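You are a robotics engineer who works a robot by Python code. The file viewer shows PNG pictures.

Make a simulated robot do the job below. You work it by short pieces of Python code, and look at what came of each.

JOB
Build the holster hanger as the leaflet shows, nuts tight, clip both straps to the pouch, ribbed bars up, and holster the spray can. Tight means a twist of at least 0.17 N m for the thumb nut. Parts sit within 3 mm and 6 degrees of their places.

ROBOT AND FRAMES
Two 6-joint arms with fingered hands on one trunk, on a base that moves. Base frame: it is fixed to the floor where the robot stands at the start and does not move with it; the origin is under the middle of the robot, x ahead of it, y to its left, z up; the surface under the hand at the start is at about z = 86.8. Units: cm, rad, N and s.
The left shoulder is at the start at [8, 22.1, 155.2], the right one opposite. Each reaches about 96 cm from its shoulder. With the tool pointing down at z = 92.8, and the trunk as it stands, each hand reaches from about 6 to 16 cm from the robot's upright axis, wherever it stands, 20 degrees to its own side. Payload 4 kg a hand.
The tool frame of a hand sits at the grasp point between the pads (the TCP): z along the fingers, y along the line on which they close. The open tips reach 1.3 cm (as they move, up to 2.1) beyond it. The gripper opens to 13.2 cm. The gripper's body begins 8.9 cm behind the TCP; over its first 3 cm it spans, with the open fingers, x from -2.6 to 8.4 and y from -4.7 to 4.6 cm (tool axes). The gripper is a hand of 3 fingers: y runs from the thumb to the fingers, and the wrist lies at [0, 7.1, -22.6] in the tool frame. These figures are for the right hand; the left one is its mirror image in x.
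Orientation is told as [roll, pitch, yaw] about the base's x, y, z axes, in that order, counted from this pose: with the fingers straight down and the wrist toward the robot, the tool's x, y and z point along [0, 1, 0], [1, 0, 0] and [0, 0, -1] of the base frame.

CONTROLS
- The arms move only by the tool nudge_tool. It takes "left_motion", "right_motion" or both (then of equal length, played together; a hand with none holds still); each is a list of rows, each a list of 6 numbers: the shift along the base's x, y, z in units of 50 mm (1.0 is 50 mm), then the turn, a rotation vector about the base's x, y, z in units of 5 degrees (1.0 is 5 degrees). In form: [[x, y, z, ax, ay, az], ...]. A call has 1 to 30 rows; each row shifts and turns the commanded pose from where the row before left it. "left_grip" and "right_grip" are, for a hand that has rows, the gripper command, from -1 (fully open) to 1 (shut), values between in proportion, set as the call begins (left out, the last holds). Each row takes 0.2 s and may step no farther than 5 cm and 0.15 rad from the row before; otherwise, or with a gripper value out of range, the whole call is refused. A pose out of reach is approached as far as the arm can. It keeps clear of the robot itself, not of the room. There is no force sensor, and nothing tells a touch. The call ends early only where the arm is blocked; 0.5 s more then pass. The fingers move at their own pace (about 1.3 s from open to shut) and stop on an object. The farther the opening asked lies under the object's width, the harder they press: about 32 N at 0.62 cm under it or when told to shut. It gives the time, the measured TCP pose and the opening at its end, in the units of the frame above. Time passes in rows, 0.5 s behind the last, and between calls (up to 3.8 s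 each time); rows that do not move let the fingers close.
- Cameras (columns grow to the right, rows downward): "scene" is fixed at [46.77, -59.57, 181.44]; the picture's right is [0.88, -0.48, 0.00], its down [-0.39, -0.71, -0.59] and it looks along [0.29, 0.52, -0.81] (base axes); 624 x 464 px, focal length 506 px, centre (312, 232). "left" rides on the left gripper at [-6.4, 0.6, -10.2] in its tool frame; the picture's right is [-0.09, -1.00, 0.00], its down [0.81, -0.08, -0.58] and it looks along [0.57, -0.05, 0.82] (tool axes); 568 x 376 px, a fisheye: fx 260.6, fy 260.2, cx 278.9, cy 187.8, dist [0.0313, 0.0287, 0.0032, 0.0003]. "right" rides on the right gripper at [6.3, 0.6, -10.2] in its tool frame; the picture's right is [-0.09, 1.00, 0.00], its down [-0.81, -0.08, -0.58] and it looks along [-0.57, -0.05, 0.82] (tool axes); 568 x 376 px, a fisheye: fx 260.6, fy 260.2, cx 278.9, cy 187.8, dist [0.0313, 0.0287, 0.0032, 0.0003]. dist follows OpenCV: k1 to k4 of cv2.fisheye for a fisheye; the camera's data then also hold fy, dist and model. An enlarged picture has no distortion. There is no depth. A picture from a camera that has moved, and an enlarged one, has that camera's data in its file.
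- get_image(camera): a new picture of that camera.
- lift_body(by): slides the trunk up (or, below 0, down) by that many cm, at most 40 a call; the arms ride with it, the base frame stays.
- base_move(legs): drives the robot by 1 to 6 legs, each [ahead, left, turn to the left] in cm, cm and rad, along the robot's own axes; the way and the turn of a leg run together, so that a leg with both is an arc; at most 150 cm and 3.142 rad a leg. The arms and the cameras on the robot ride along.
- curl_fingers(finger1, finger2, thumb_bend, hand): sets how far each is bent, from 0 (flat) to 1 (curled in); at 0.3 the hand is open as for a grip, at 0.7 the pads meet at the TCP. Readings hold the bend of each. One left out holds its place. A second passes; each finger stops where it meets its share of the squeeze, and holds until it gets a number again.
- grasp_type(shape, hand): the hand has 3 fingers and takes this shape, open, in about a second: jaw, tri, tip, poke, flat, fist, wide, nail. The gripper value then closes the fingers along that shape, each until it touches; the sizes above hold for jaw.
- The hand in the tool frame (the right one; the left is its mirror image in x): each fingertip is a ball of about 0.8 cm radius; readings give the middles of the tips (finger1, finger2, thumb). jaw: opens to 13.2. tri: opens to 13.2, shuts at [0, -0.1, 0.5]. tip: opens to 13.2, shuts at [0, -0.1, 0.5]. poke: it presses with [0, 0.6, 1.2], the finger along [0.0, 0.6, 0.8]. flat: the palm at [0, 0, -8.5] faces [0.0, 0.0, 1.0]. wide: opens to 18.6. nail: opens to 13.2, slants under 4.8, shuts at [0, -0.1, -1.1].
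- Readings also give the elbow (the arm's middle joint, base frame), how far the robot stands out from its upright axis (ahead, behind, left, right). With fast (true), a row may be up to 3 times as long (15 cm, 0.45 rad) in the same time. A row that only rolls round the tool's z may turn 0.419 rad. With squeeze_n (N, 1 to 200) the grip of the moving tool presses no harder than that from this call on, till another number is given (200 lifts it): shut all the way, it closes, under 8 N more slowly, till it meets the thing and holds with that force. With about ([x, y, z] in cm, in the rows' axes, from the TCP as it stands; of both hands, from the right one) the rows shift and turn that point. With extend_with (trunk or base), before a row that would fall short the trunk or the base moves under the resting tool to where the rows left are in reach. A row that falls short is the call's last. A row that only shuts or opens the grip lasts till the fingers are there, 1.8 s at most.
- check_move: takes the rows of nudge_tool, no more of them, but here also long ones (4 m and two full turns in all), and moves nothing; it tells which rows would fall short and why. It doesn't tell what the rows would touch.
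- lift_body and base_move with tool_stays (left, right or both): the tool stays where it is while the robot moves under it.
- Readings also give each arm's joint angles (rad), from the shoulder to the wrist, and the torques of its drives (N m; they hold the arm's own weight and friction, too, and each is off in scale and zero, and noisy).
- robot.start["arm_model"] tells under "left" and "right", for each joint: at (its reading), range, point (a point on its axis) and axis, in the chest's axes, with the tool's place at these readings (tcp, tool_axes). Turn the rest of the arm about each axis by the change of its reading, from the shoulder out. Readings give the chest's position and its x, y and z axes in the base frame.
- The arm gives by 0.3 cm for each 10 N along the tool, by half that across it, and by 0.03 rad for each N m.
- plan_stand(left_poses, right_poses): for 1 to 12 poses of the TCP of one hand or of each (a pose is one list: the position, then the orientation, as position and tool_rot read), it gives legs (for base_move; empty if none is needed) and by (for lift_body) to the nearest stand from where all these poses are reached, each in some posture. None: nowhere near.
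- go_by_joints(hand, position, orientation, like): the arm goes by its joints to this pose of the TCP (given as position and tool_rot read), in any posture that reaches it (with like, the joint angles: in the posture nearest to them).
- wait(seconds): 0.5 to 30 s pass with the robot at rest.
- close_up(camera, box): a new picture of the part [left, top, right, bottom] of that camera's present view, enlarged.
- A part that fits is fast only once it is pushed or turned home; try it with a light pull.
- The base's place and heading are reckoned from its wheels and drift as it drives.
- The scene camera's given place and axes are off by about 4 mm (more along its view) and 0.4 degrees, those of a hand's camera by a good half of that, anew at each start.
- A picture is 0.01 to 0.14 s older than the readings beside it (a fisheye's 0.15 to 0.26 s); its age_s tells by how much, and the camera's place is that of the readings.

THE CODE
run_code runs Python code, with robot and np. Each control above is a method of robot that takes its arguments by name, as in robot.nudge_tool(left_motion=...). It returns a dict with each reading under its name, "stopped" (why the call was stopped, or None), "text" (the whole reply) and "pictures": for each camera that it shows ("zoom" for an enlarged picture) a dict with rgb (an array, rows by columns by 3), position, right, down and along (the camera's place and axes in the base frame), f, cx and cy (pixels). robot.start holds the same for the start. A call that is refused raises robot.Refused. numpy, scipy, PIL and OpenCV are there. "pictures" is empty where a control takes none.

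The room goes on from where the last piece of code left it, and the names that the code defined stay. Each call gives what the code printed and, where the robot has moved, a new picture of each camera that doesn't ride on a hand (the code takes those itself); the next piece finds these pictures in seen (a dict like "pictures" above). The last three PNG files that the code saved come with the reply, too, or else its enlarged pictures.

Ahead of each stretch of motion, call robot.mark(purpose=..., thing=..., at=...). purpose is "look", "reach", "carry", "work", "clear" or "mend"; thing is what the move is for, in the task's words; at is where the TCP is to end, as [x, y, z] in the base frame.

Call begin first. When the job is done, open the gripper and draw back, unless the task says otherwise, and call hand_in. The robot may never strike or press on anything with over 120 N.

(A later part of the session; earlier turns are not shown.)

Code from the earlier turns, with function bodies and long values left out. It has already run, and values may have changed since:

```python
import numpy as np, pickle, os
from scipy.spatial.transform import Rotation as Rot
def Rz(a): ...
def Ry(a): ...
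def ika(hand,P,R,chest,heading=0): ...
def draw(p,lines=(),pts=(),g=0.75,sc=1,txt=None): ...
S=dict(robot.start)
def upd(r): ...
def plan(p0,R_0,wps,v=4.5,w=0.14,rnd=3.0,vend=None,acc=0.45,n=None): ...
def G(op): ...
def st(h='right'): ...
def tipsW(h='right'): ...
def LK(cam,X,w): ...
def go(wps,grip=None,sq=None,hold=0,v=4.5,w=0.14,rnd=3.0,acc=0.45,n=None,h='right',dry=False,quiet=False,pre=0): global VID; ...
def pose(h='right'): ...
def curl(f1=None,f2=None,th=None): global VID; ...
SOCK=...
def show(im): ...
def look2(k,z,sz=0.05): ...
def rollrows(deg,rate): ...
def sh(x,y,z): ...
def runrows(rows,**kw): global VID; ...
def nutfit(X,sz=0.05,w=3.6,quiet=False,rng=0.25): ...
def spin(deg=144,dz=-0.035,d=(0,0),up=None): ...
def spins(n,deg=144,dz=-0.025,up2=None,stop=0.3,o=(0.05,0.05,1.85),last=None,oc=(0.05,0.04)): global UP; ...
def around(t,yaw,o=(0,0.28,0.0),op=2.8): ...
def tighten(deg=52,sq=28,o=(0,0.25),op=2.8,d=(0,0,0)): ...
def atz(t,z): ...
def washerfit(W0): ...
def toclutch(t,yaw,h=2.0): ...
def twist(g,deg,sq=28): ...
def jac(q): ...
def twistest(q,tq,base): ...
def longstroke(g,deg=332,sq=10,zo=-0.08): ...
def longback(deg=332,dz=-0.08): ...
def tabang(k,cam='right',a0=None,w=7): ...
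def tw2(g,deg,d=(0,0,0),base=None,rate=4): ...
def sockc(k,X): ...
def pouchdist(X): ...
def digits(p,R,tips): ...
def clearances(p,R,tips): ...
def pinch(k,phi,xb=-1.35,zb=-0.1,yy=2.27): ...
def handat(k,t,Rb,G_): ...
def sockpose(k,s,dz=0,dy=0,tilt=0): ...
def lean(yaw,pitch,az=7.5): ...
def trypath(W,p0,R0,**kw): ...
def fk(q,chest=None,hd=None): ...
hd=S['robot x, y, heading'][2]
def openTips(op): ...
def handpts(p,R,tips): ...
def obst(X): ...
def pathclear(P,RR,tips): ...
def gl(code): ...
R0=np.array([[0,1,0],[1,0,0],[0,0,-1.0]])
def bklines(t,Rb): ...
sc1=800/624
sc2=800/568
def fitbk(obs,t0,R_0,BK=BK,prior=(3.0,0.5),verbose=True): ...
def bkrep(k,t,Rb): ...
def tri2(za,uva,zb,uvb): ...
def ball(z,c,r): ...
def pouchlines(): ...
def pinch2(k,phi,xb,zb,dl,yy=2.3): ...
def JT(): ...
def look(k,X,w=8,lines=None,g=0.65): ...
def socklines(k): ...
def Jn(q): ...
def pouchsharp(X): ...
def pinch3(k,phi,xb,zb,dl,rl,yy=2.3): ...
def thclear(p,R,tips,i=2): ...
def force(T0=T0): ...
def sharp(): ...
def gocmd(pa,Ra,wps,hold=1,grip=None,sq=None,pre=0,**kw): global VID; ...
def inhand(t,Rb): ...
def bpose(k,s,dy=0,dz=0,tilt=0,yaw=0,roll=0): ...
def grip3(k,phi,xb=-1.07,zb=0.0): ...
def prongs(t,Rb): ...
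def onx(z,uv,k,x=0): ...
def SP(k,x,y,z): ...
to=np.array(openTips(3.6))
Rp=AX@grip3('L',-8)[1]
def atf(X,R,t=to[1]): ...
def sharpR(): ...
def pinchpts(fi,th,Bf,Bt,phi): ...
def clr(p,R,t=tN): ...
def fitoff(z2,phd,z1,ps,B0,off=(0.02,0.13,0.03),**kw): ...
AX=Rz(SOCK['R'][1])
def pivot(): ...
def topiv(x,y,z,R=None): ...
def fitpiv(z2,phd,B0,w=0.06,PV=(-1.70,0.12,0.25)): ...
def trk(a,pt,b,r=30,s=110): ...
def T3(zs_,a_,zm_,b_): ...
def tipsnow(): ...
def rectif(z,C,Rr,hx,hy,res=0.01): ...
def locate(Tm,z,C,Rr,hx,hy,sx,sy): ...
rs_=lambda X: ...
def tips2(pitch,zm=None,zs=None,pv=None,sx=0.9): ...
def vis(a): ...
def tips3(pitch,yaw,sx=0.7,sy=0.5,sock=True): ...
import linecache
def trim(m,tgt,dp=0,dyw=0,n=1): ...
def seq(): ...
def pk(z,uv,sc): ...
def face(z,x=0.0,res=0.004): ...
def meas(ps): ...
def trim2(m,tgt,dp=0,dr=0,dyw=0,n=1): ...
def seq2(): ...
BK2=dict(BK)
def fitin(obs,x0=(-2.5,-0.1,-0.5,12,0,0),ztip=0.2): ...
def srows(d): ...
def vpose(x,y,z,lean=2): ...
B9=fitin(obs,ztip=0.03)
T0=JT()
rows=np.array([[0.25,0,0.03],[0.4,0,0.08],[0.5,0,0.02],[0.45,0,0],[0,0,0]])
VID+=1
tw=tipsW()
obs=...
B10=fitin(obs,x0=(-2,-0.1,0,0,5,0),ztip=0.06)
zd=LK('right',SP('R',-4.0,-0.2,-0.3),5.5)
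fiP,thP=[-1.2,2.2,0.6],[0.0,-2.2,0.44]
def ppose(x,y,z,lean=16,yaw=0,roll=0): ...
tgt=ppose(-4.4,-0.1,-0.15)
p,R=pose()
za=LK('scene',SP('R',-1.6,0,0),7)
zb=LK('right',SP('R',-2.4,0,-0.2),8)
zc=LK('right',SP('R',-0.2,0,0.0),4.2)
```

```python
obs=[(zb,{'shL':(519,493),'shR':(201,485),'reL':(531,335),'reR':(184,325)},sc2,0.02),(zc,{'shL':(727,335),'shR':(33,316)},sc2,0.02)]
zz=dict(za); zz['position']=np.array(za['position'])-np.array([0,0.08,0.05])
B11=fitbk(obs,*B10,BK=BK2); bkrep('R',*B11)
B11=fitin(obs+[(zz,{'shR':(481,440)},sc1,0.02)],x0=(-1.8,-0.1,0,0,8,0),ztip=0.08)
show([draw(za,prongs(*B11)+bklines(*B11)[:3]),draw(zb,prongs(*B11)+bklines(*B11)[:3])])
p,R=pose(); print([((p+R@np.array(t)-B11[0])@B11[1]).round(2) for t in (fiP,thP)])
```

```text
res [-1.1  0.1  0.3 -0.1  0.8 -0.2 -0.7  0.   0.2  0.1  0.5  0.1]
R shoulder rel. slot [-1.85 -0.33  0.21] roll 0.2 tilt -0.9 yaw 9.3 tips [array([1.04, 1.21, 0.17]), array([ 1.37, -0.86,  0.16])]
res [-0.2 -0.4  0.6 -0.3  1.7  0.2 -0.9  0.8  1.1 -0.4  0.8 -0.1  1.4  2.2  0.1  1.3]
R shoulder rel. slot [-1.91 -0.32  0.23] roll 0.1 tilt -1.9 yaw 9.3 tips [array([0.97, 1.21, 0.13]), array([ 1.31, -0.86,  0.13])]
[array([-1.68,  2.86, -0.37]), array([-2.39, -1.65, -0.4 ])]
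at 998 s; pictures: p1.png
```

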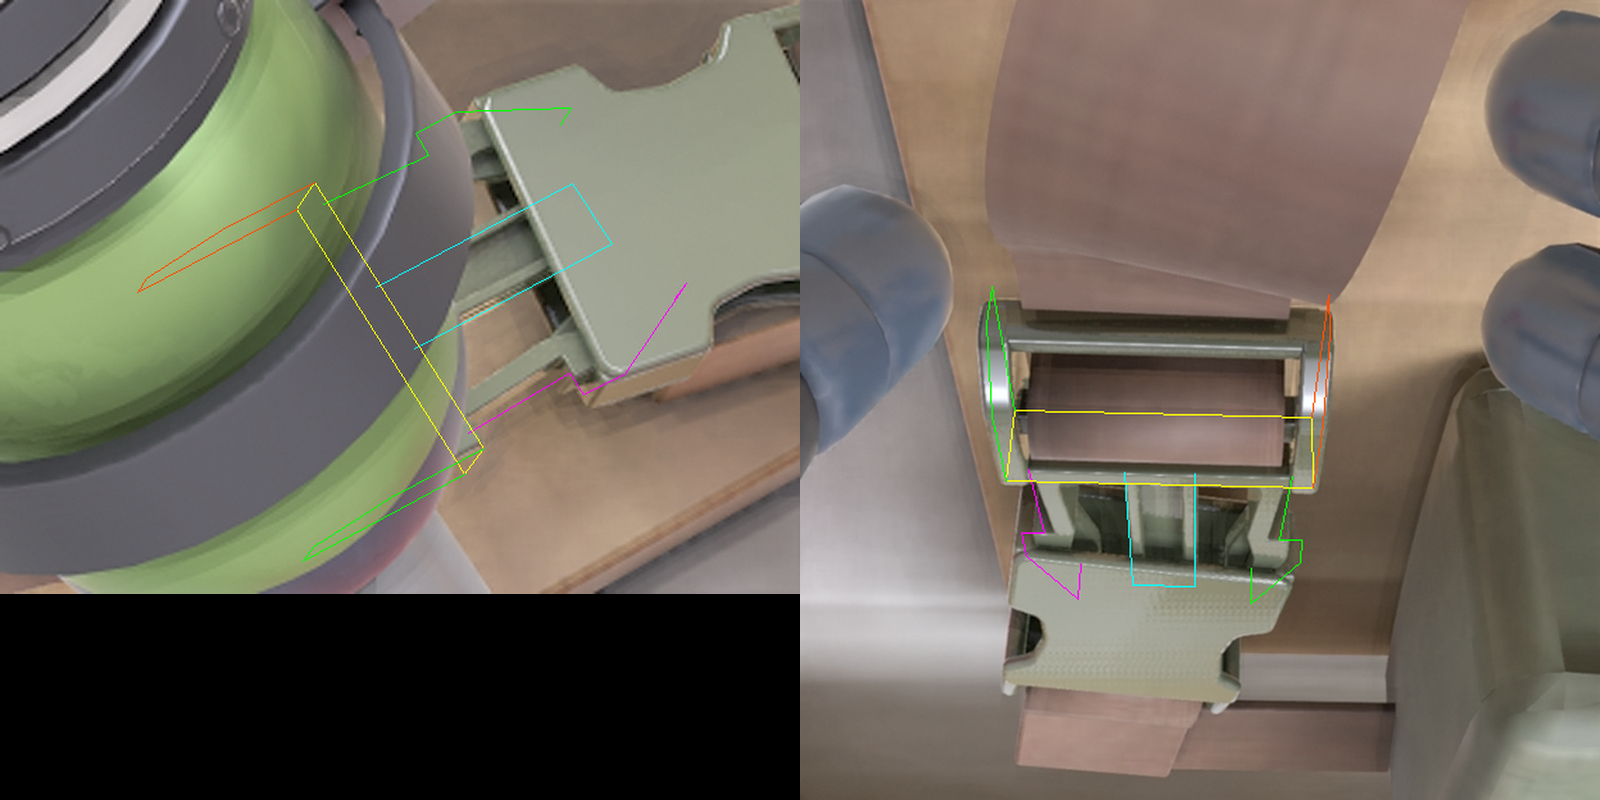

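```python
c=sockc('R',B11[0]+B11[1]@[-1.72,0,-0.12])+[0,0,0.475]; print(c)
tgt=ppose(*c,lean=20,yaw=8.5)
go([tgt],n=3,hold=1,sq=20); T0=JT()
za=LK('scene',SP('R',-1.6,0,0),7); zb=LK('right',SP('R',-2.4,-0.3,0),8); zc=LK('right',SP('R',-0.2,0,0.0),4.2)
p,R=pose(); print([((p+R@np.array(t)-B11[0])@B11[1]).round(2) for t in (fiP,thP)])
show([draw(za),draw(zb)]); show([draw(zc,socklines('R'),g=0.55),draw(zb,bklines(*B11)[:3]+[ball(zb,p+R@np.array(t),r_) for t,r_ in ((fiP,0.72),(thP,0.82))])])
```

```text
[-3.613 -0.604  0.172]
rows 4 margin 0.85 can 31.4 every row is in reach
t=998.8 at [ 76.845 -44.77   90.016] err [-0.035  0.001  0.031] rot err [-0.32 -0.33 -0.15] yaw 100.9 open 4.95 chest z 153.32
[array([-1.71,  2.24, -0.1 ]), array([-1.79, -2.33, -0.07])]
at 999 s; pictures: scene, p2.png, p3.png
```

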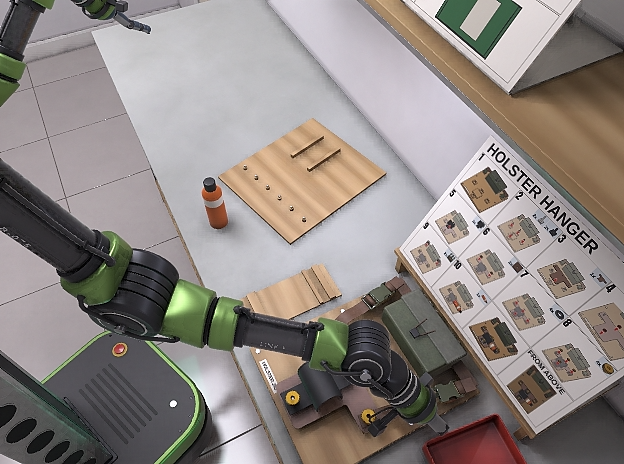

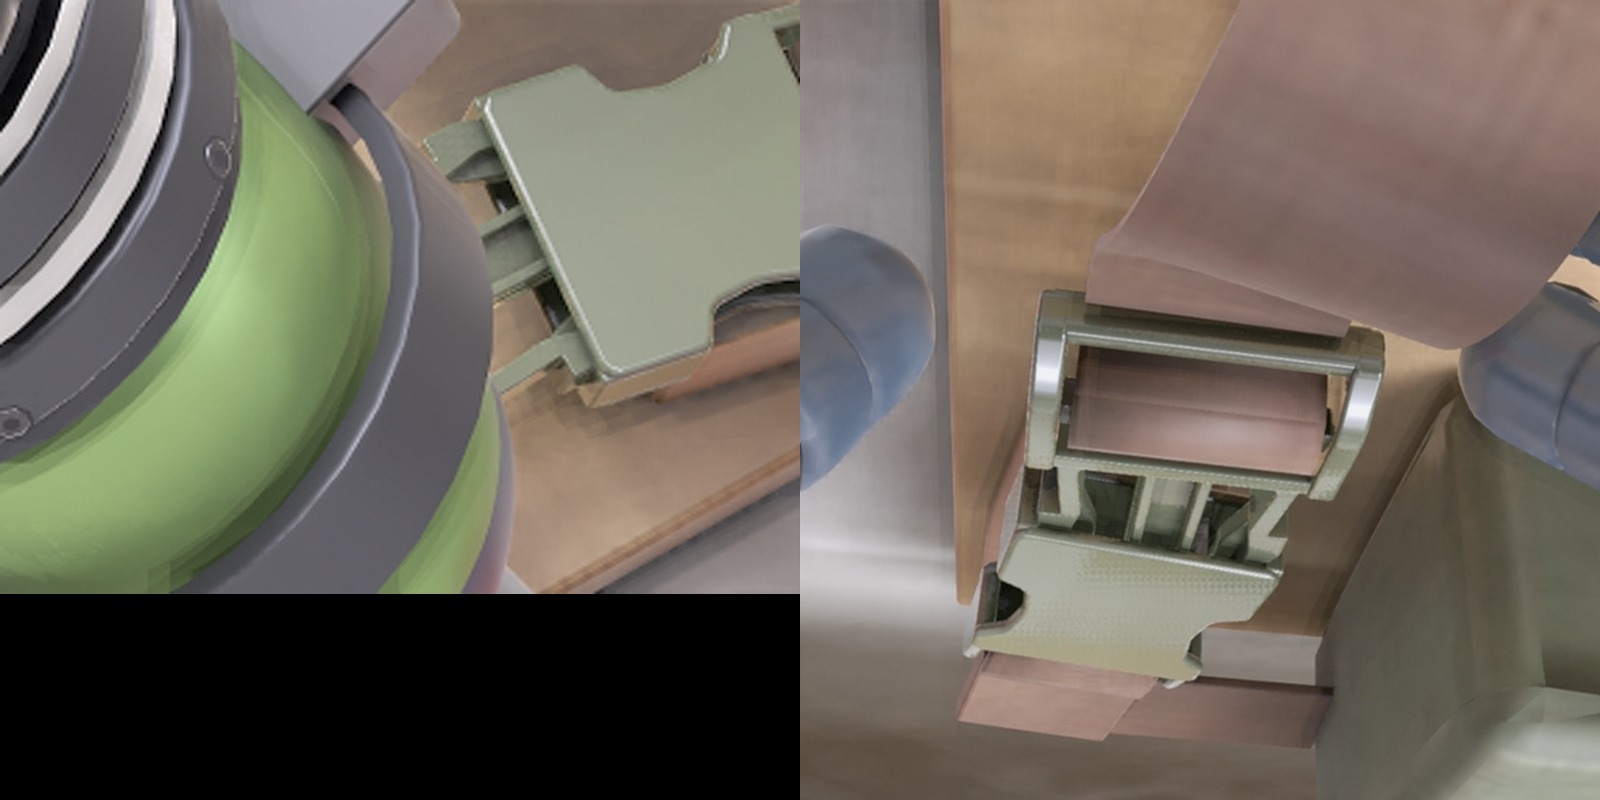

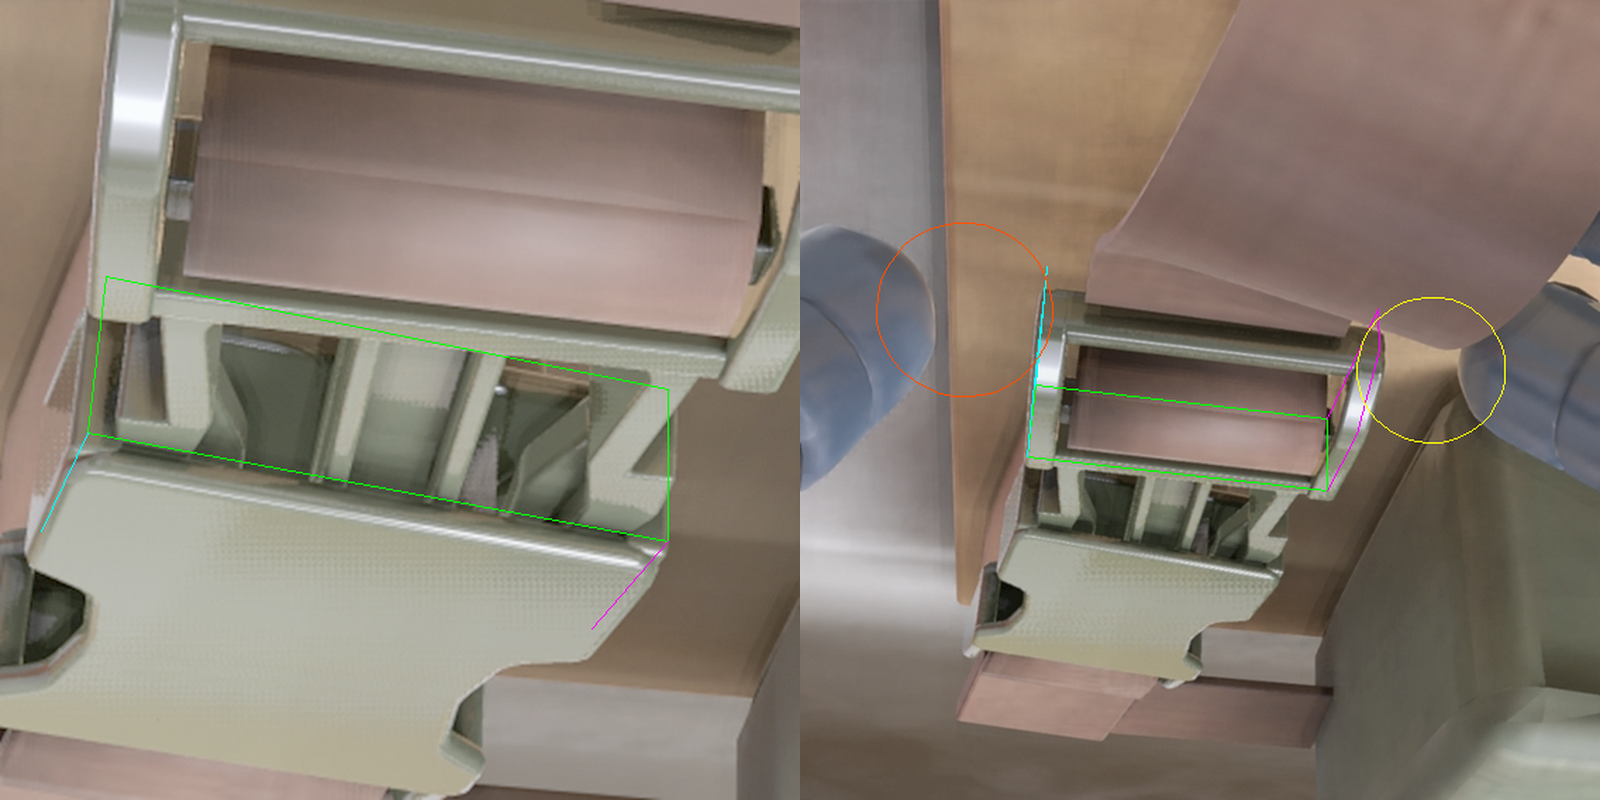

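```python
robot.mark(purpose='work',thing='strap buckle',at=list(map(float,ppose(-1.7,-0.08,0.05,20)[0].round(1))))
curl(f2=0.64,th=0.63); tw=tipsW(); print('sep',np.linalg.norm(tw[1]-tw[2]),[((t-B11[0])@B11[1]).round(2) for t in tw]); print(JT()); T0=JT()
zb=LK('right',SP('R',-2.4,-0.3,0),8); zc=LK('right',SP('R',-0.2,0,0.0),4.2)
show([draw(zb),draw(zb,bklines(*B11)[:3]+[ball(zb,c_,r_) for c_,r_ in zip(tw[1:],(0.72,0.82))])])
```

```text
t=1000.1 [ 76.826 -44.755  89.988] rpy [-19.88   3.5  100.84] open 3.97 tips [[1.18, 3.16, 0.51], [-1.29, 2.21, 0.56], [0.01, -2.09, 0.32]] bend [0.55, 0.61, 0.63] chest [14.68, 10.92, 153.32]
sep 4.4986220112385595 [array([-4.13,  2.59, -0.99]), array([-1.67,  2.28, -0.05]), array([-1.89, -2.21, -0.01])]
[ 0.33 16.07 -0.57  6.8  -0.07  0.89 -0.15]
at 1000 s; pictures: scene, p4.png
```

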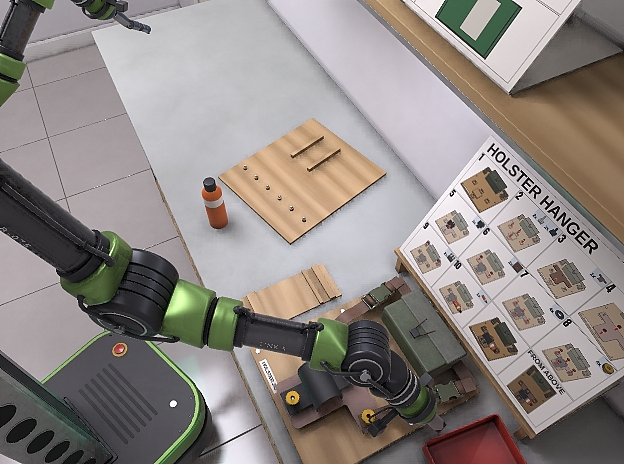

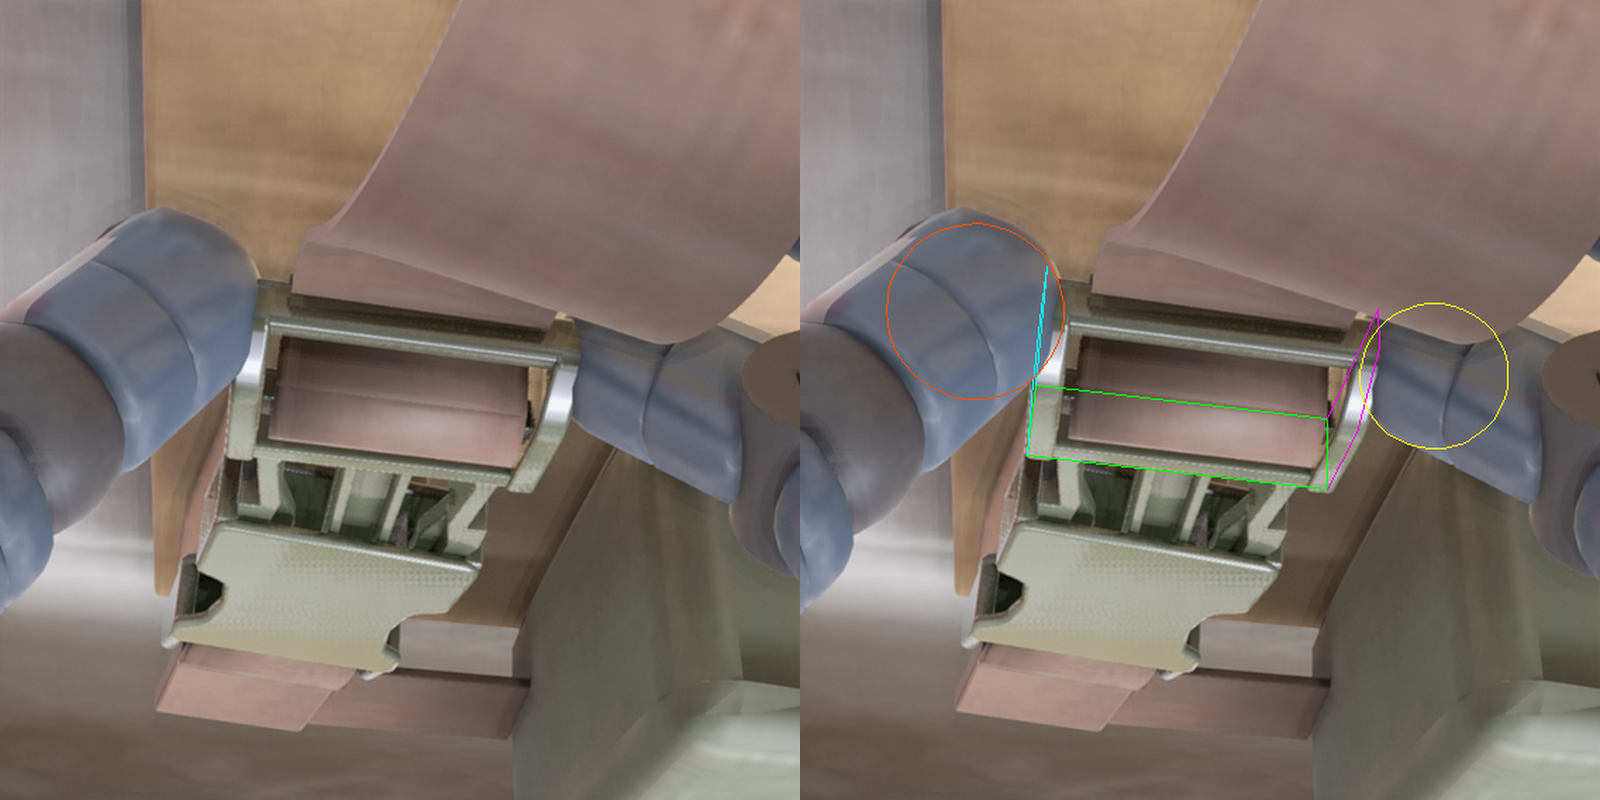

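```python
wp=[ppose(-3.15,-0.3,0.13,20,yaw=4),ppose(-2.7,-0.12,0.05,20,yaw=0.5),ppose(-1.75,-0.1,0.0,20,yaw=0)]
print(clr(*wp[-1],np.array(S['right_fingertips'])))
go(wp,v=0.5,w=0.06,rnd=0.2,hold=1); st(); print(JT(),(force(T0)[0]@AX).round(1))
za=LK('scene',SP('R',0.6,0,0),7); zb=LK('right',SP('R',-0.4,0,0),8); zc=LK('right',SP('R',1.2,0,0.0),4.2)
show([draw(za),draw(zb)]); print([ (sockc('R',t)+[0,0,0.475]).round(2) for t in tipsW()])
```

```text
[np.float64(2.22), np.float64(0.11), np.float64(4.64)]
rows 7 margin 0.85 can 31.5 every row is in reach
t=1001.7 at [ 78.566 -44.415  89.751] err [-0.223  0.156 -0.059] rot err [0.2  0.28 0.14] yaw 92.7 open 4.18 chest z 153.3
t=1001.7 [ 78.566 -44.415  89.751] rpy [-19.54   3.09  92.76] open 4.18 tips [[1.18, 3.16, 0.51], [-1.12, 1.95, 0.45], [-0.04, -2.29, 0.43]] bend [0.55, 0.63, 0.63] chest [14.72, 10.98, 153.3]
[-0.12 18.42  0.18  7.56 -0.16  1.64  0.26] [-4.7  1.9  1.4]
[array([-4.44,  2.54, -0.82]), array([-2.07,  1.98,  0.07]), array([-1.94, -2.39, -0.04])]
at 1002 s; pictures: scene, p5.png
```

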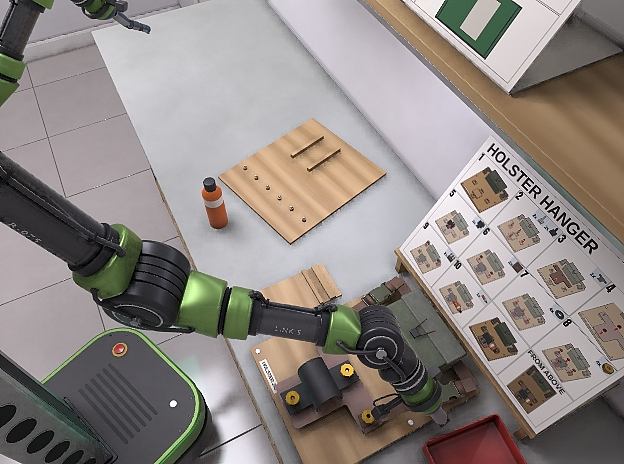

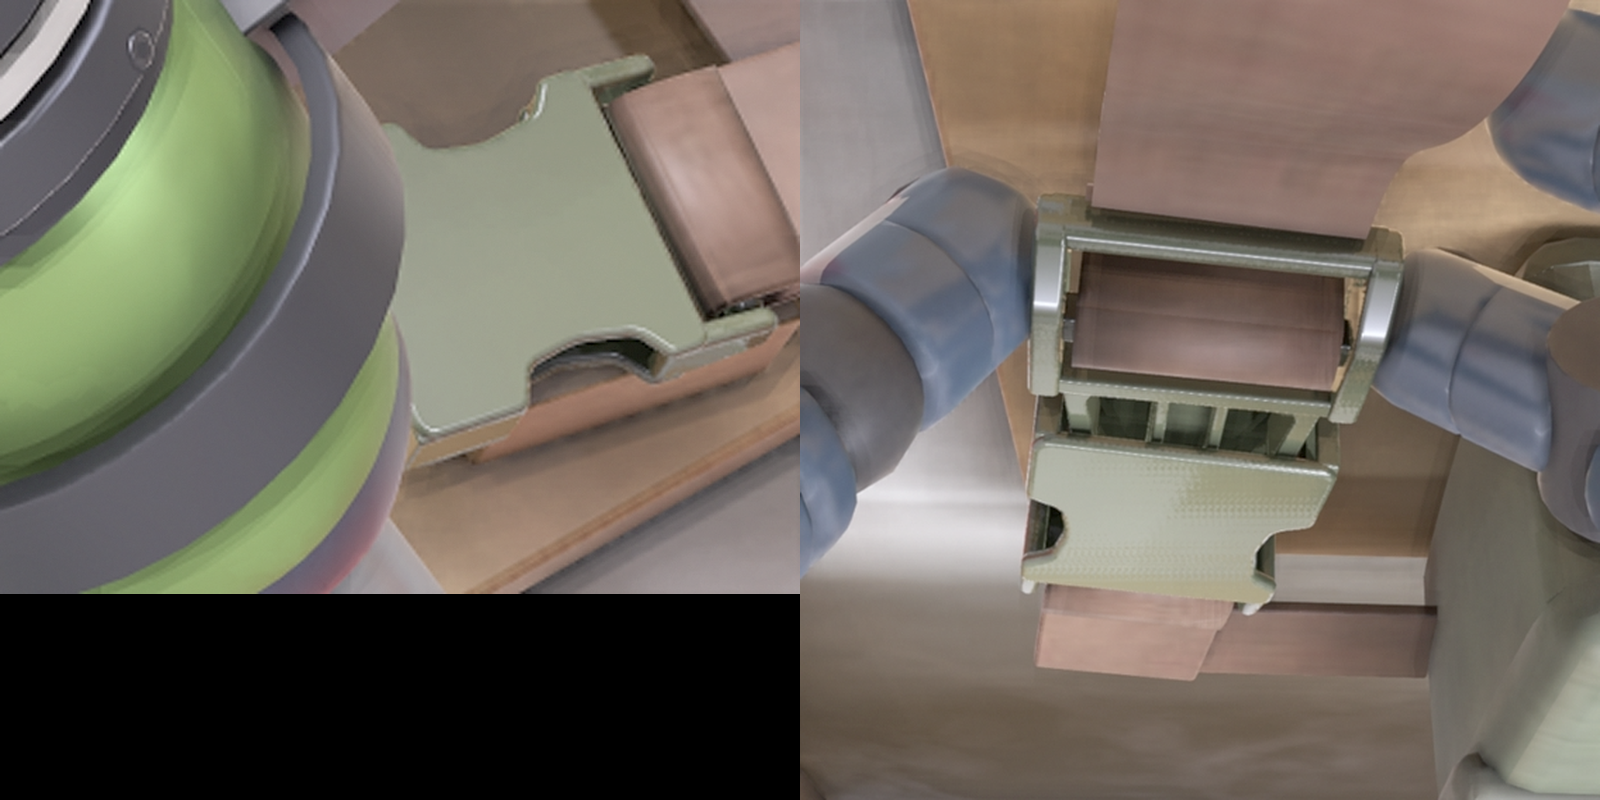

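```python
zb=LK('right',SP('R',-0.4,0,0),8); zc=LK('right',SP('R',-0.4,0,0.0),4.4)
obs=[(zb,{'shL':(557,423),'shR':(230,393),'reL':(603,258),'reR':(236,222)},sc2,0.02)]
B12=fitbk(obs,*B11,BK=BK2); bkrep('R',*B12); B12=fitin(obs,x0=(-1,-0.1,0,0,0,0),ztip=0.05)
print([((t-B12[0])@B12[1]).round(2) for t in tipsW()],clr(*pose(),np.array(S['right_fingertips'])))
show([draw(zc,socklines('R'),g=0.55),draw(zb,prongs(*B12)+bklines(*B12)[:3])])
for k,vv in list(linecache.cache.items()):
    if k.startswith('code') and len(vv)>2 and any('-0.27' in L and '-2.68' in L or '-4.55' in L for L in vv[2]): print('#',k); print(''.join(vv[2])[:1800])
```

```text
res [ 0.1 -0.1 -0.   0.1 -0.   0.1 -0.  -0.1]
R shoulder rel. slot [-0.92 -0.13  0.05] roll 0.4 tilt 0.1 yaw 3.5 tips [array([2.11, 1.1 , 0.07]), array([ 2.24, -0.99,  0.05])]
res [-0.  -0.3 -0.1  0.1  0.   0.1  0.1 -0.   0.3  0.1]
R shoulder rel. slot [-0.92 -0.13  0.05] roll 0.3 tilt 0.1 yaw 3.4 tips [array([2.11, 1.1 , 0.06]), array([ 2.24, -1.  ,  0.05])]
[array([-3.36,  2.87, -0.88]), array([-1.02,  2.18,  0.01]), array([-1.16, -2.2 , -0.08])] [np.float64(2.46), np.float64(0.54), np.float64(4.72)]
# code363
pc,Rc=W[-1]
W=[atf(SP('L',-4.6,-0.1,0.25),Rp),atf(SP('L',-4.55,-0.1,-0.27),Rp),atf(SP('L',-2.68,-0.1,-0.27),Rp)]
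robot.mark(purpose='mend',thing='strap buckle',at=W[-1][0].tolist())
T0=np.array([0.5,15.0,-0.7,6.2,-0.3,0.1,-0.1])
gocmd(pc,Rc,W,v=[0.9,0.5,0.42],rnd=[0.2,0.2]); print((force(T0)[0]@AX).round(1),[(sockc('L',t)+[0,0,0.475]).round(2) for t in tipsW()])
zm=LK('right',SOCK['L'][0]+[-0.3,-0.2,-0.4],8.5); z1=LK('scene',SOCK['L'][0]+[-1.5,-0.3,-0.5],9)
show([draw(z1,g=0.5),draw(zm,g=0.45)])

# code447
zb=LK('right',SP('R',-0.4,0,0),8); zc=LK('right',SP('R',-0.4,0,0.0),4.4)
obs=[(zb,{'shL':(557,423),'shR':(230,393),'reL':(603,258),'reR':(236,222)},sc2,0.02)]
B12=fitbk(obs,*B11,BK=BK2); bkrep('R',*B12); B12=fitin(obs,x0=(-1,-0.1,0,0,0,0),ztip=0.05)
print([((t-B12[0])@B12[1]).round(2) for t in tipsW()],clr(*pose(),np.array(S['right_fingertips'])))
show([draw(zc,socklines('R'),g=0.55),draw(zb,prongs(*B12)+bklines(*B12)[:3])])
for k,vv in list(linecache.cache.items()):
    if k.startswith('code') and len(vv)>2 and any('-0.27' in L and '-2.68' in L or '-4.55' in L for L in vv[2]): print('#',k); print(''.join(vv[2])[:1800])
at 1002 s; pictures: p6.png
```

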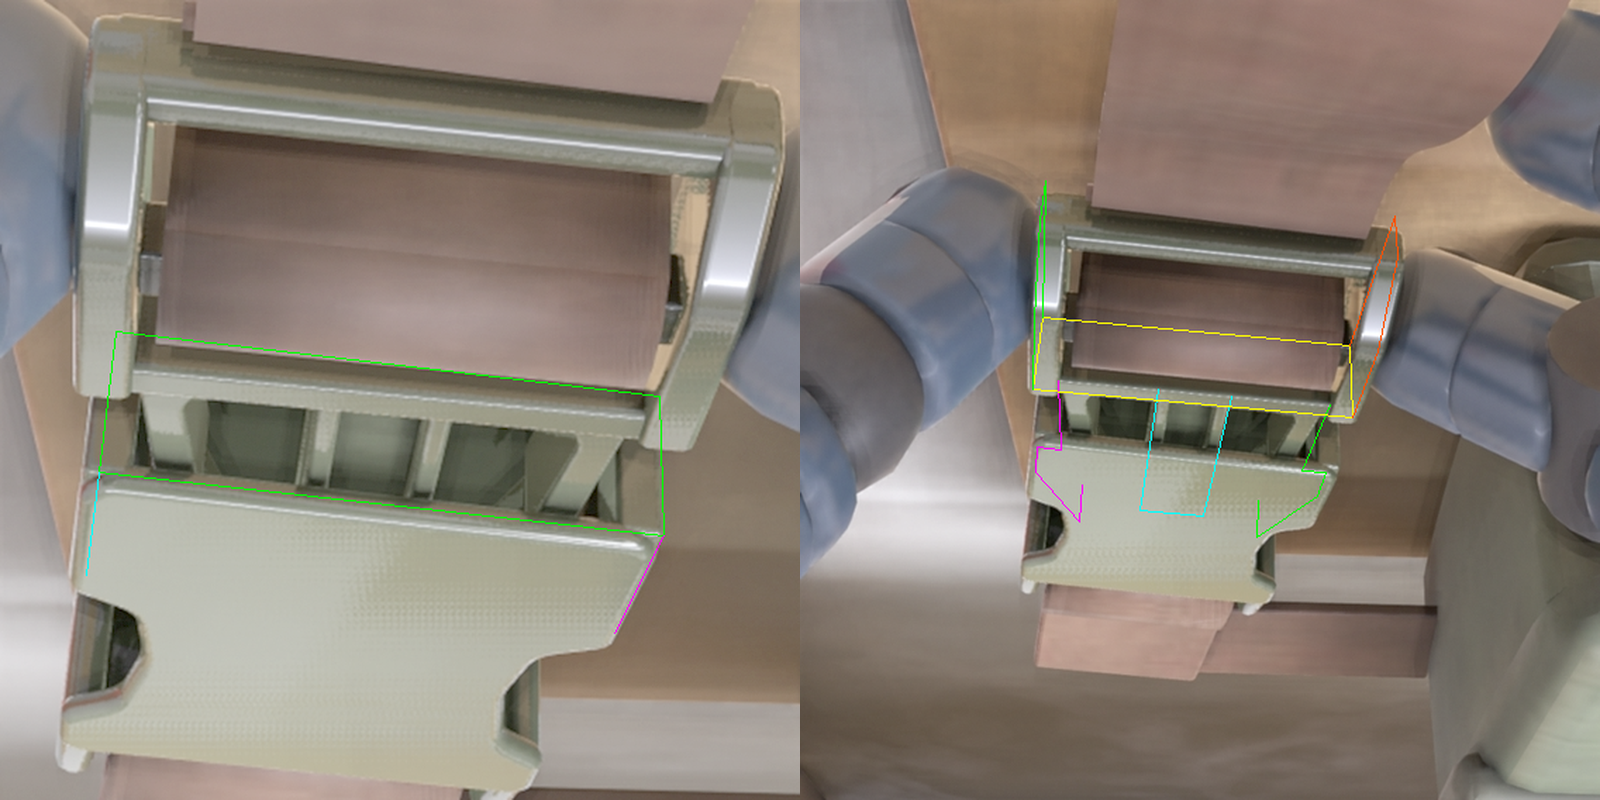

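```python
print(Rot.from_matrix(Rp@R0.T).as_euler('xyz',degrees=True),np.degrees(SOCK['L'][1]),to)
pc,Rc=wp[-1]
Rq=AX@Rz(np.radians(8))@np.array([[-1,0,0],[0,1,0],[0,0,-1.]]); print(Rot.from_matrix(Rq@R0.T).as_euler('xyz',degrees=True))
def jt(op): return np.array([[1.2,0.8+op/2,0.5],[-1.2,0.8+op/2,0.5],[0,-0.9-op/2,0.42]])
W1=[(pc+AX@[-0.6,0,0.5],Rc),atf(SP('R',-3.7,1.6,2.5),Rq,jt(3.2)[1])]
W2=[atf(SP('R',-4.2,-0.2,2.0),Rq,jt(1.6)[1]),atf(SP('R',-4.15,-0.2,-0.22),Rq,jt(1.6)[1]),atf(SP('R',-2.68,-0.1,-0.22),Rq,jt(1.6)[1])]
P,RR=plan(pc,Rc,W1,v=1.3,w=0.12,rnd=0.5)
for p_,R_ in zip(P,RR.as_matrix()): print(np.array(clr(p_,R_,jt(3.2))),[(sockc('R',p_+R_@t)+[0,0,0.475]).round(2) for t in jt(3.2)])
for p_,R_ in W2: print(np.array(clr(p_,R_,jt(1.6))),[(sockc('R',p_+R_@t)+[0,0,0.475]).round(2) for t in jt(1.6)],(p_+R_@jt(1.6)[2]).round(1))
```

```text
[ 8.    0.   97.55] 7.55 [[ 1.2   2.58  0.5 ]
 [-1.2   2.58  0.5 ]
 [ 0.   -2.68  0.35]]
[ 0.    0.   85.55]
[2.33 0.16 5.01] [array([-4.  ,  1.7 , -0.73]), array([-1.84,  2.33,  0.08]), array([-1.68, -2.71,  0.04])]
[2.61 0.42 5.05] [array([-4.31,  1.7 , -0.47]), array([-2.14,  2.33,  0.34]), array([-1.99, -2.71,  0.29])]
[3.06 0.83 5.22] [array([-4.78,  1.64,  0.09]), array([-2.57,  2.24,  0.81]), array([-2.5 , -2.8 ,  0.77])]
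[3.51 1.19 5.55] [array([-5.22,  1.52,  0.86]), array([-2.93,  2.04,  1.36]), array([-3.04, -3.  ,  1.34])]
[3.89 1.51 5.92] [array([-5.64,  1.4 ,  1.65]), array([-3.29,  1.83,  1.91]), array([-3.6 , -3.2 ,  1.92])]
[4.13 1.78 6.21] [array([-5.94,  1.31,  2.23]), array([-3.57,  1.67,  2.31]), array([-4.01, -3.35,  2.37])]
[4.26 1.92 6.35] [array([-6.08,  1.27,  2.5 ]), array([-3.7,  1.6,  2.5]), array([-4.21, -3.42,  2.58])]
[5.15 2.92 6.86] [array([-6.58, -0.53,  2.  ]), array([-4.2, -0.2,  2. ]), array([-4.93, -3.63,  2.08])] [ 75.7 -47.3  91.6]
[4.92 2.58 6.84] [array([-6.53, -0.53, -0.22]), array([-4.15, -0.2 , -0.22]), array([-4.88, -3.63, -0.14])] [ 75.7 -47.3  89.4]
[3.5  1.27 6.17] [array([-5.06, -0.43, -0.22]), array([-2.68, -0.1 , -0.22]), array([-3.41, -3.53, -0.14])] [ 77.2 -47.5  89.4]
at 1002 s; pictures: none, as the robot has not moved
```

```python
Rq=AX@Ry(np.radians(8))@Rz(np.radians(8))@np.array([[-1,0,0],[0,1,0],[0,0,-1.]]); print(Rot.from_matrix(Rq@R0.T).as_euler('xyz',degrees=True))
W1=[(pc+AX@[-0.6,0,0.5],Rc),atf(SP('R',-3.7,1.6,2.4),Rq,jt(3.2)[1])]
W2=[atf(SP('R',-4.2,-0.2,1.9),Rq,jt(1.6)[1]),atf(SP('R',-4.12,-0.2,-0.24),Rq,jt(1.6)[1])]
W3=[atf(SP('R',-2.68,-0.1,-0.24),Rq,jt(1.6)[1])]
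for p_,R_ in W2+W3: print(np.array(clr(p_,R_,jt(1.6))),[(sockc('R',p_+R_@t)+[0,0,0.475]).round(2) for t in jt(1.6)],ika('right',p_,R_,np.array(S['chest position']),hd)[0][1].round(2))
assert (W2[0][0]+Rq@jt(1.6)[0])[2]>(W2[0][0]+Rq@jt(1.6)[1])[2]
robot.mark(purpose='work',thing='strap buckle',at=list(map(float,W3[0][0].round(1))))
gocmd(pc,Rc,W1,hold=0,grip=G(3.2),sq=200,v=1.3,w=0.13,rnd=0.5)
go(W2,grip=G(1.6),v=[1.2,0.9],rnd=0.6,hold=1); st(); T0=JT()
zb=LK('right',SP('R',-2.4,0,0),9); tw=tipsW()
show([draw(zb),draw(zb,bklines(*B12)[:3]+[ball(zb,c_,r_) for c_,r_ in zip(tw,(0.75,0.75,0.82))])]); print([ (sockc('R',t)+[0,0,0.475]).round(2) for t in tw])
```

```text
[ 7.923 -1.11  85.473]
[4.95 2.69 6.85] [array([-6.55, -0.53,  2.23]), array([-4.2, -0.2,  1.9]), array([-4.91, -3.63,  2.08])] 0.5
Traceback (most recent call last):
  File "code449", line 5, in <module>
    for p_,R_ in W2+W3: print(np.array(clr(p_,R_,jt(1.6))),[(sockc('R',p_+R_@t)+[0,0,0.475]).round(2) for t in jt(1.6)],ika('right',p_,R_,np.array(S['chest position']),hd)[0][1].round(2))
                                                                                                                        ~~~~~~~~~~~~~~~~~~~~~~~~~~~~~~~~~~~~~~~~~~~~~~~~~~~^^^
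IndexError: list index out of range
at 1002 s; pictures: none, as the robot has not moved
```

```python
for ln in (0,3,6):
    Rq=AX@Ry(np.radians(-ln))@Rz(np.radians(8))@np.array([[-1,0,0],[0,1,0],[0,0,-1.]])
    W3=[atf(SP('R',-2.68,-0.1,-0.24),Rq,jt(1.6)[1])]; o=ika('right',*W3[0],np.array(S['chest position']),hd); print(ln,o[0] if o else None,[(sockc('R',W3[0][0]+Rq@t)+[0,0,0.475]).round(2) for t in jt(1.6)])
```

```text
0 (array([ 0.917,  0.688,  0.   ,  0.561, -0.731, -1.01 , -1.74 ]), np.float64(0.5263600622702076)) [array([-5.06, -0.43, -0.24]), array([-2.68, -0.1 , -0.24]), array([-3.41, -3.53, -0.16])]
3 (array([ 0.925,  0.622,  0.   ,  0.677, -0.709, -1.002, -1.752]), np.float64(0.6418059752854219)) [array([-5.05, -0.43, -0.36]), array([-2.68, -0.1 , -0.24]), array([-3.41, -3.53, -0.2 ])]
6 (array([ 0.932,  0.569,  0.   ,  0.763, -0.693, -0.983, -1.751]), np.float64(0.7285795969863398)) [array([-5.04, -0.43, -0.49]), array([-2.68, -0.1 , -0.24]), array([-3.41, -3.53, -0.24])]
at 1002 s; pictures: none, as the robot has not moved
```

```python
Rq=AX@Ry(np.radians(-1.5))@Rz(np.radians(8))@np.array([[-1,0,0],[0,1,0],[0,0,-1.]])
W1=[(pc+AX@[-0.6,0,0.5],Rc),atf(SP('R',-3.7,1.6,2.4),Rq,jt(3.2)[1])]
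W2=[atf(SP('R',-4.2,-0.2,1.9),Rq,jt(1.6)[1]),atf(SP('R',-4.12,-0.2,-0.24),Rq,jt(1.6)[1])]
W3=[atf(SP('R',-2.68,-0.1,-0.24),Rq,jt(1.6)[1])]
robot.mark(purpose='work',thing='strap buckle',at=list(map(float,W3[0][0].round(1))))
gocmd(pc,Rc,W1,hold=0,grip=G(3.2),sq=200,v=1.3,w=0.13,rnd=0.5)
go(W2,grip=G(1.6),v=[1.2,0.9],rnd=0.6,hold=1); st(); T0=JT()
zb=LK('right',SP('R',-2.4,0,0),9); tw=tipsW()
show([draw(zb),draw(zb,bklines(*B12)[:3]+[ball(zb,c_,r_) for c_,r_ in zip(tw,(0.75,0.75,0.82))])]); print([ (sockc('R',t)+[0,0,0.475]).round(2) for t in tw])
```

```text
rows 5 t=1003.2 at [ 76.601 -44.765  92.515] err [-0.006 -0.035  0.113] rot err [ 0.11 -0.21  0.11]
[[1.19, 2.41, 0.59], [-1.19, 2.38, 0.45], [0.07, -2.52, 0.42]] [0.6, 0.61, 0.6] [-0.54 18.87 -0.2   6.52 -0.25  0.01 -0.2 ] F [  3.6  -5.6 -13.7]
rows 6 margin 0.72 can 32.9 every row is in reach
t=1005.1 at [ 75.891 -45.666  89.705] err [ 0.02  -0.067 -0.054] rot err [-0.07  0.48  0.05] yaw 85.6 open 1.63 chest z 153.21
t=1005.1 [ 75.891 -45.666  89.705] rpy [-0.97  0.29 85.66] open 1.63 tips [[1.22, 1.59, 0.47], [-1.19, 1.52, 0.48], [-0.04, -1.74, 0.3]] bend [0.65, 0.66, 0.65] chest [14.75, 11.0, 153.21]
[array([-6.49, -0.61, -0.32]), array([-4.09, -0.34, -0.29]), array([-4.78, -3.73, -0.11])]
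at 1005 s; pictures: scene, p7.png
```

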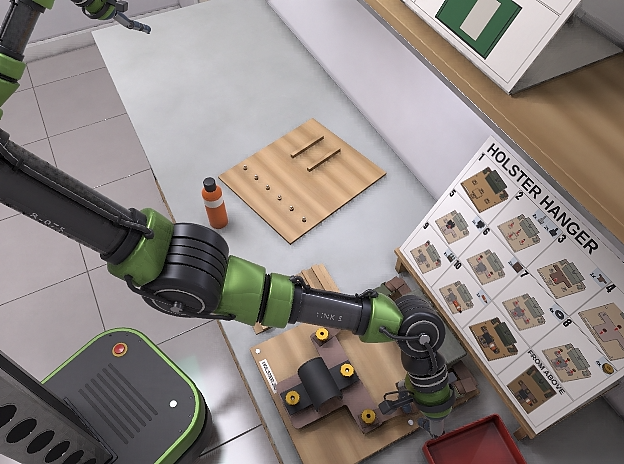

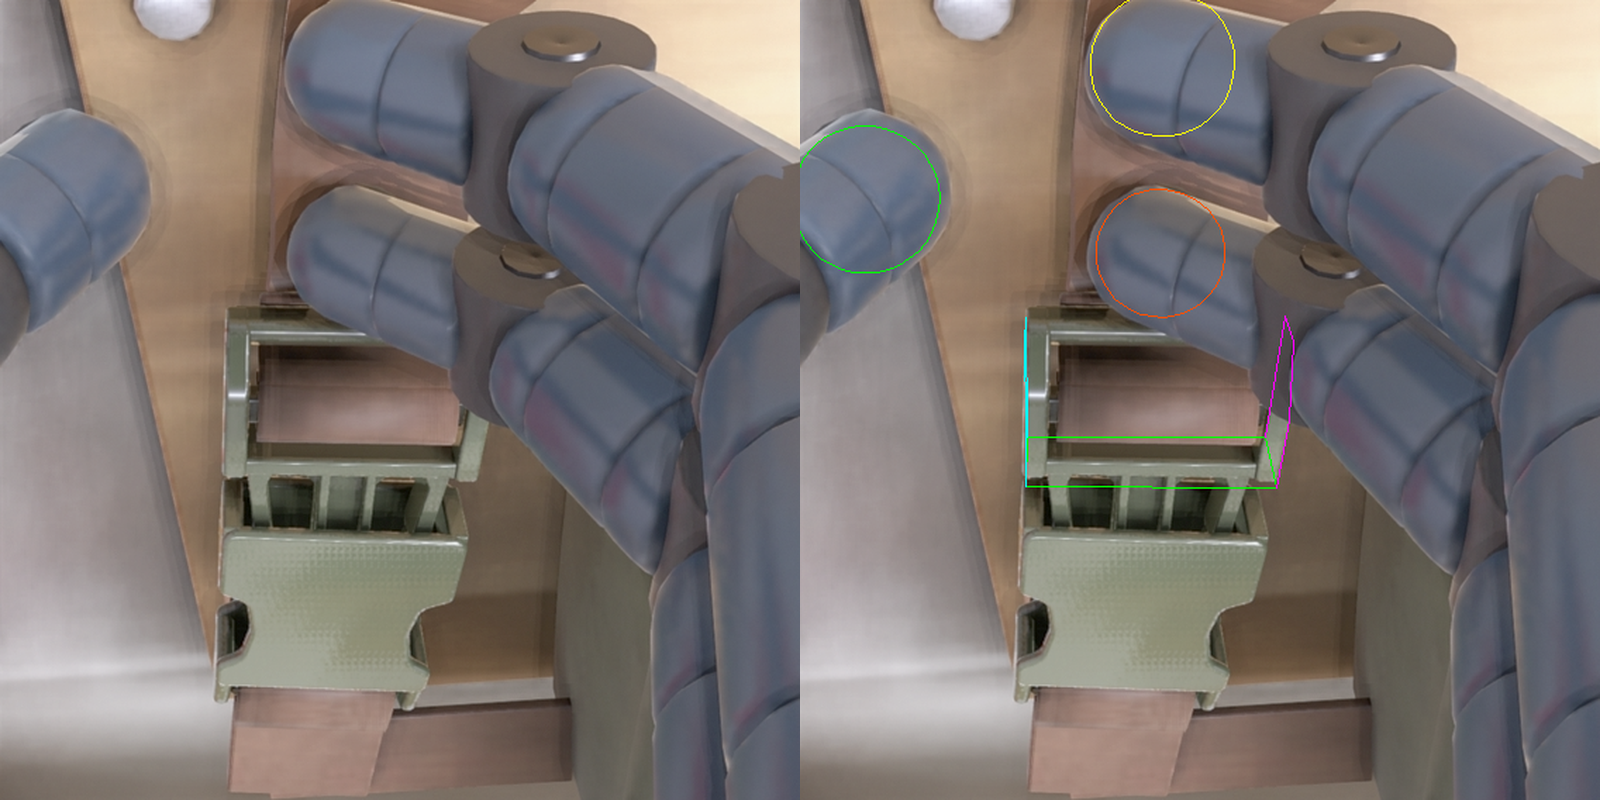

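```python
rows=np.array([[0.3,0.06,0.0],[0.42,0.08,0.0],[0.42,0.06,0.0],[0.28,0.02,0],[0,0,0]])
upd(robot.nudge_tool(right_motion=srows(rows))); VID+=1; st(); print(JT(),(force(T0)[0]@AX).round(1))
zb=LK('right',SP('R',-0.4,0,0),8); zc=LK('right',SP('R',1.0,0,0.0),4.4); tw=tipsW()
show([draw(zb),draw(zc,g=0.55)]); print([ (sockc('R',t)+[0,0,0.475]).round(2) for t in tw])
```

```text
t=1007.7 [ 76.916 -45.583  89.856] rpy [-0.69  0.17 85.77] open 1.56 tips [[1.22, 1.59, 0.47], [-1.18, 1.73, 0.57], [-0.04, -1.74, 0.3]] bend [0.65, 0.64, 0.65] chest [14.36, 11.04, 153.32]
[-2.77 21.03 -0.43  6.96  0.37  2.5   0.93] [-13.6   2.3   6.1]
[array([-5.51, -0.31, -0.16]), array([-3.16,  0.17, -0.23]), array([-3.79, -3.43,  0.04])]
at 1008 s; pictures: scene, p8.png
```

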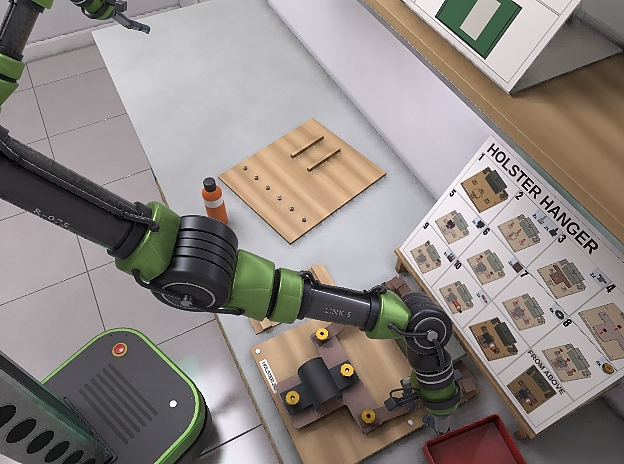

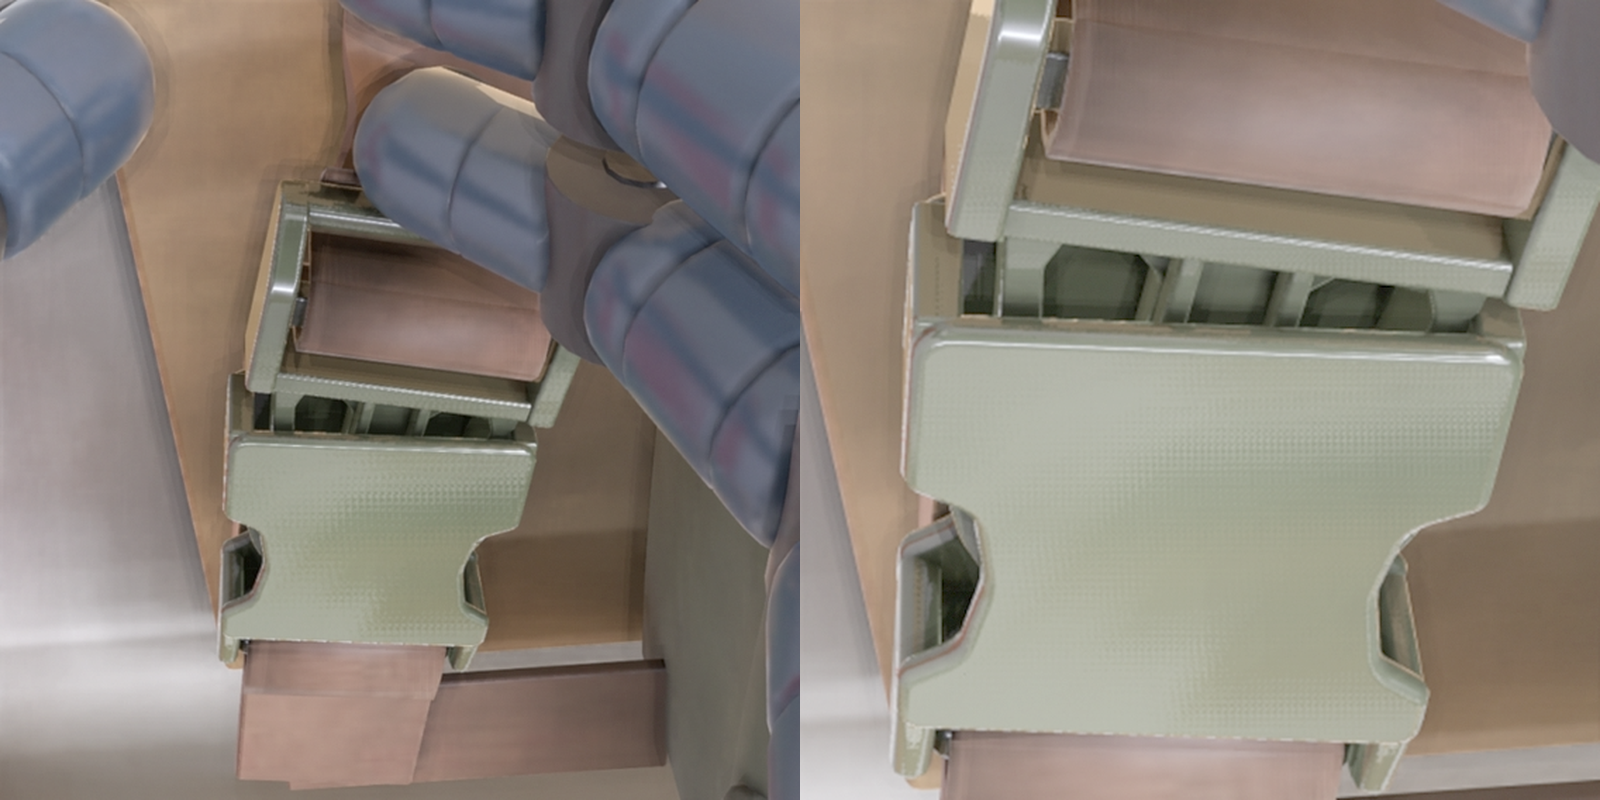

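```python
zb=LK('right',SP('R',-0.4,0,0),8); zc=LK('right',SP('R',1.0,0,0.0),4.4)
obs=[(zb,{'shL':(552,429),'shR':(247,390),'reR':(283,204)},sc2,0.02),(zc,{'shL':(755,311),'shR':(148,235)},sc2,0.02)]
B13=fitin(obs,x0=(-0.5,0,0,0,-6,0),ztip=0.05)
print([((t-B13[0])@B13[1]).round(2) for t in tipsW()],(sockc('R',B13[0]+B13[1]@[-2.15,0,-0.2])+[0,0,0.475]).round(2))
show([draw(zc,socklines('R'),g=0.55),draw(zb,prongs(*B13)+bklines(*B13)[:3])])
```

```text
res [ 0.1 -0.4 -0.4  0.2  0.2 -0.4  0.   0.2  0.   0.4  0.3 -0.2]
R shoulder rel. slot [-0.33  0.18 -0.02] roll 0.3 tilt 1.2 yaw -6.3 tips [array([2.86, 0.88, 0.05]), array([ 2.63, -1.21,  0.04])]
[array([-5.09, -1.06, -0.03]), array([-2.81, -0.32, -0.15]), array([-3.03, -3.96,  0.14])] [-2.47  0.42 -0.26]
at 1008 s; pictures: p9.png
```

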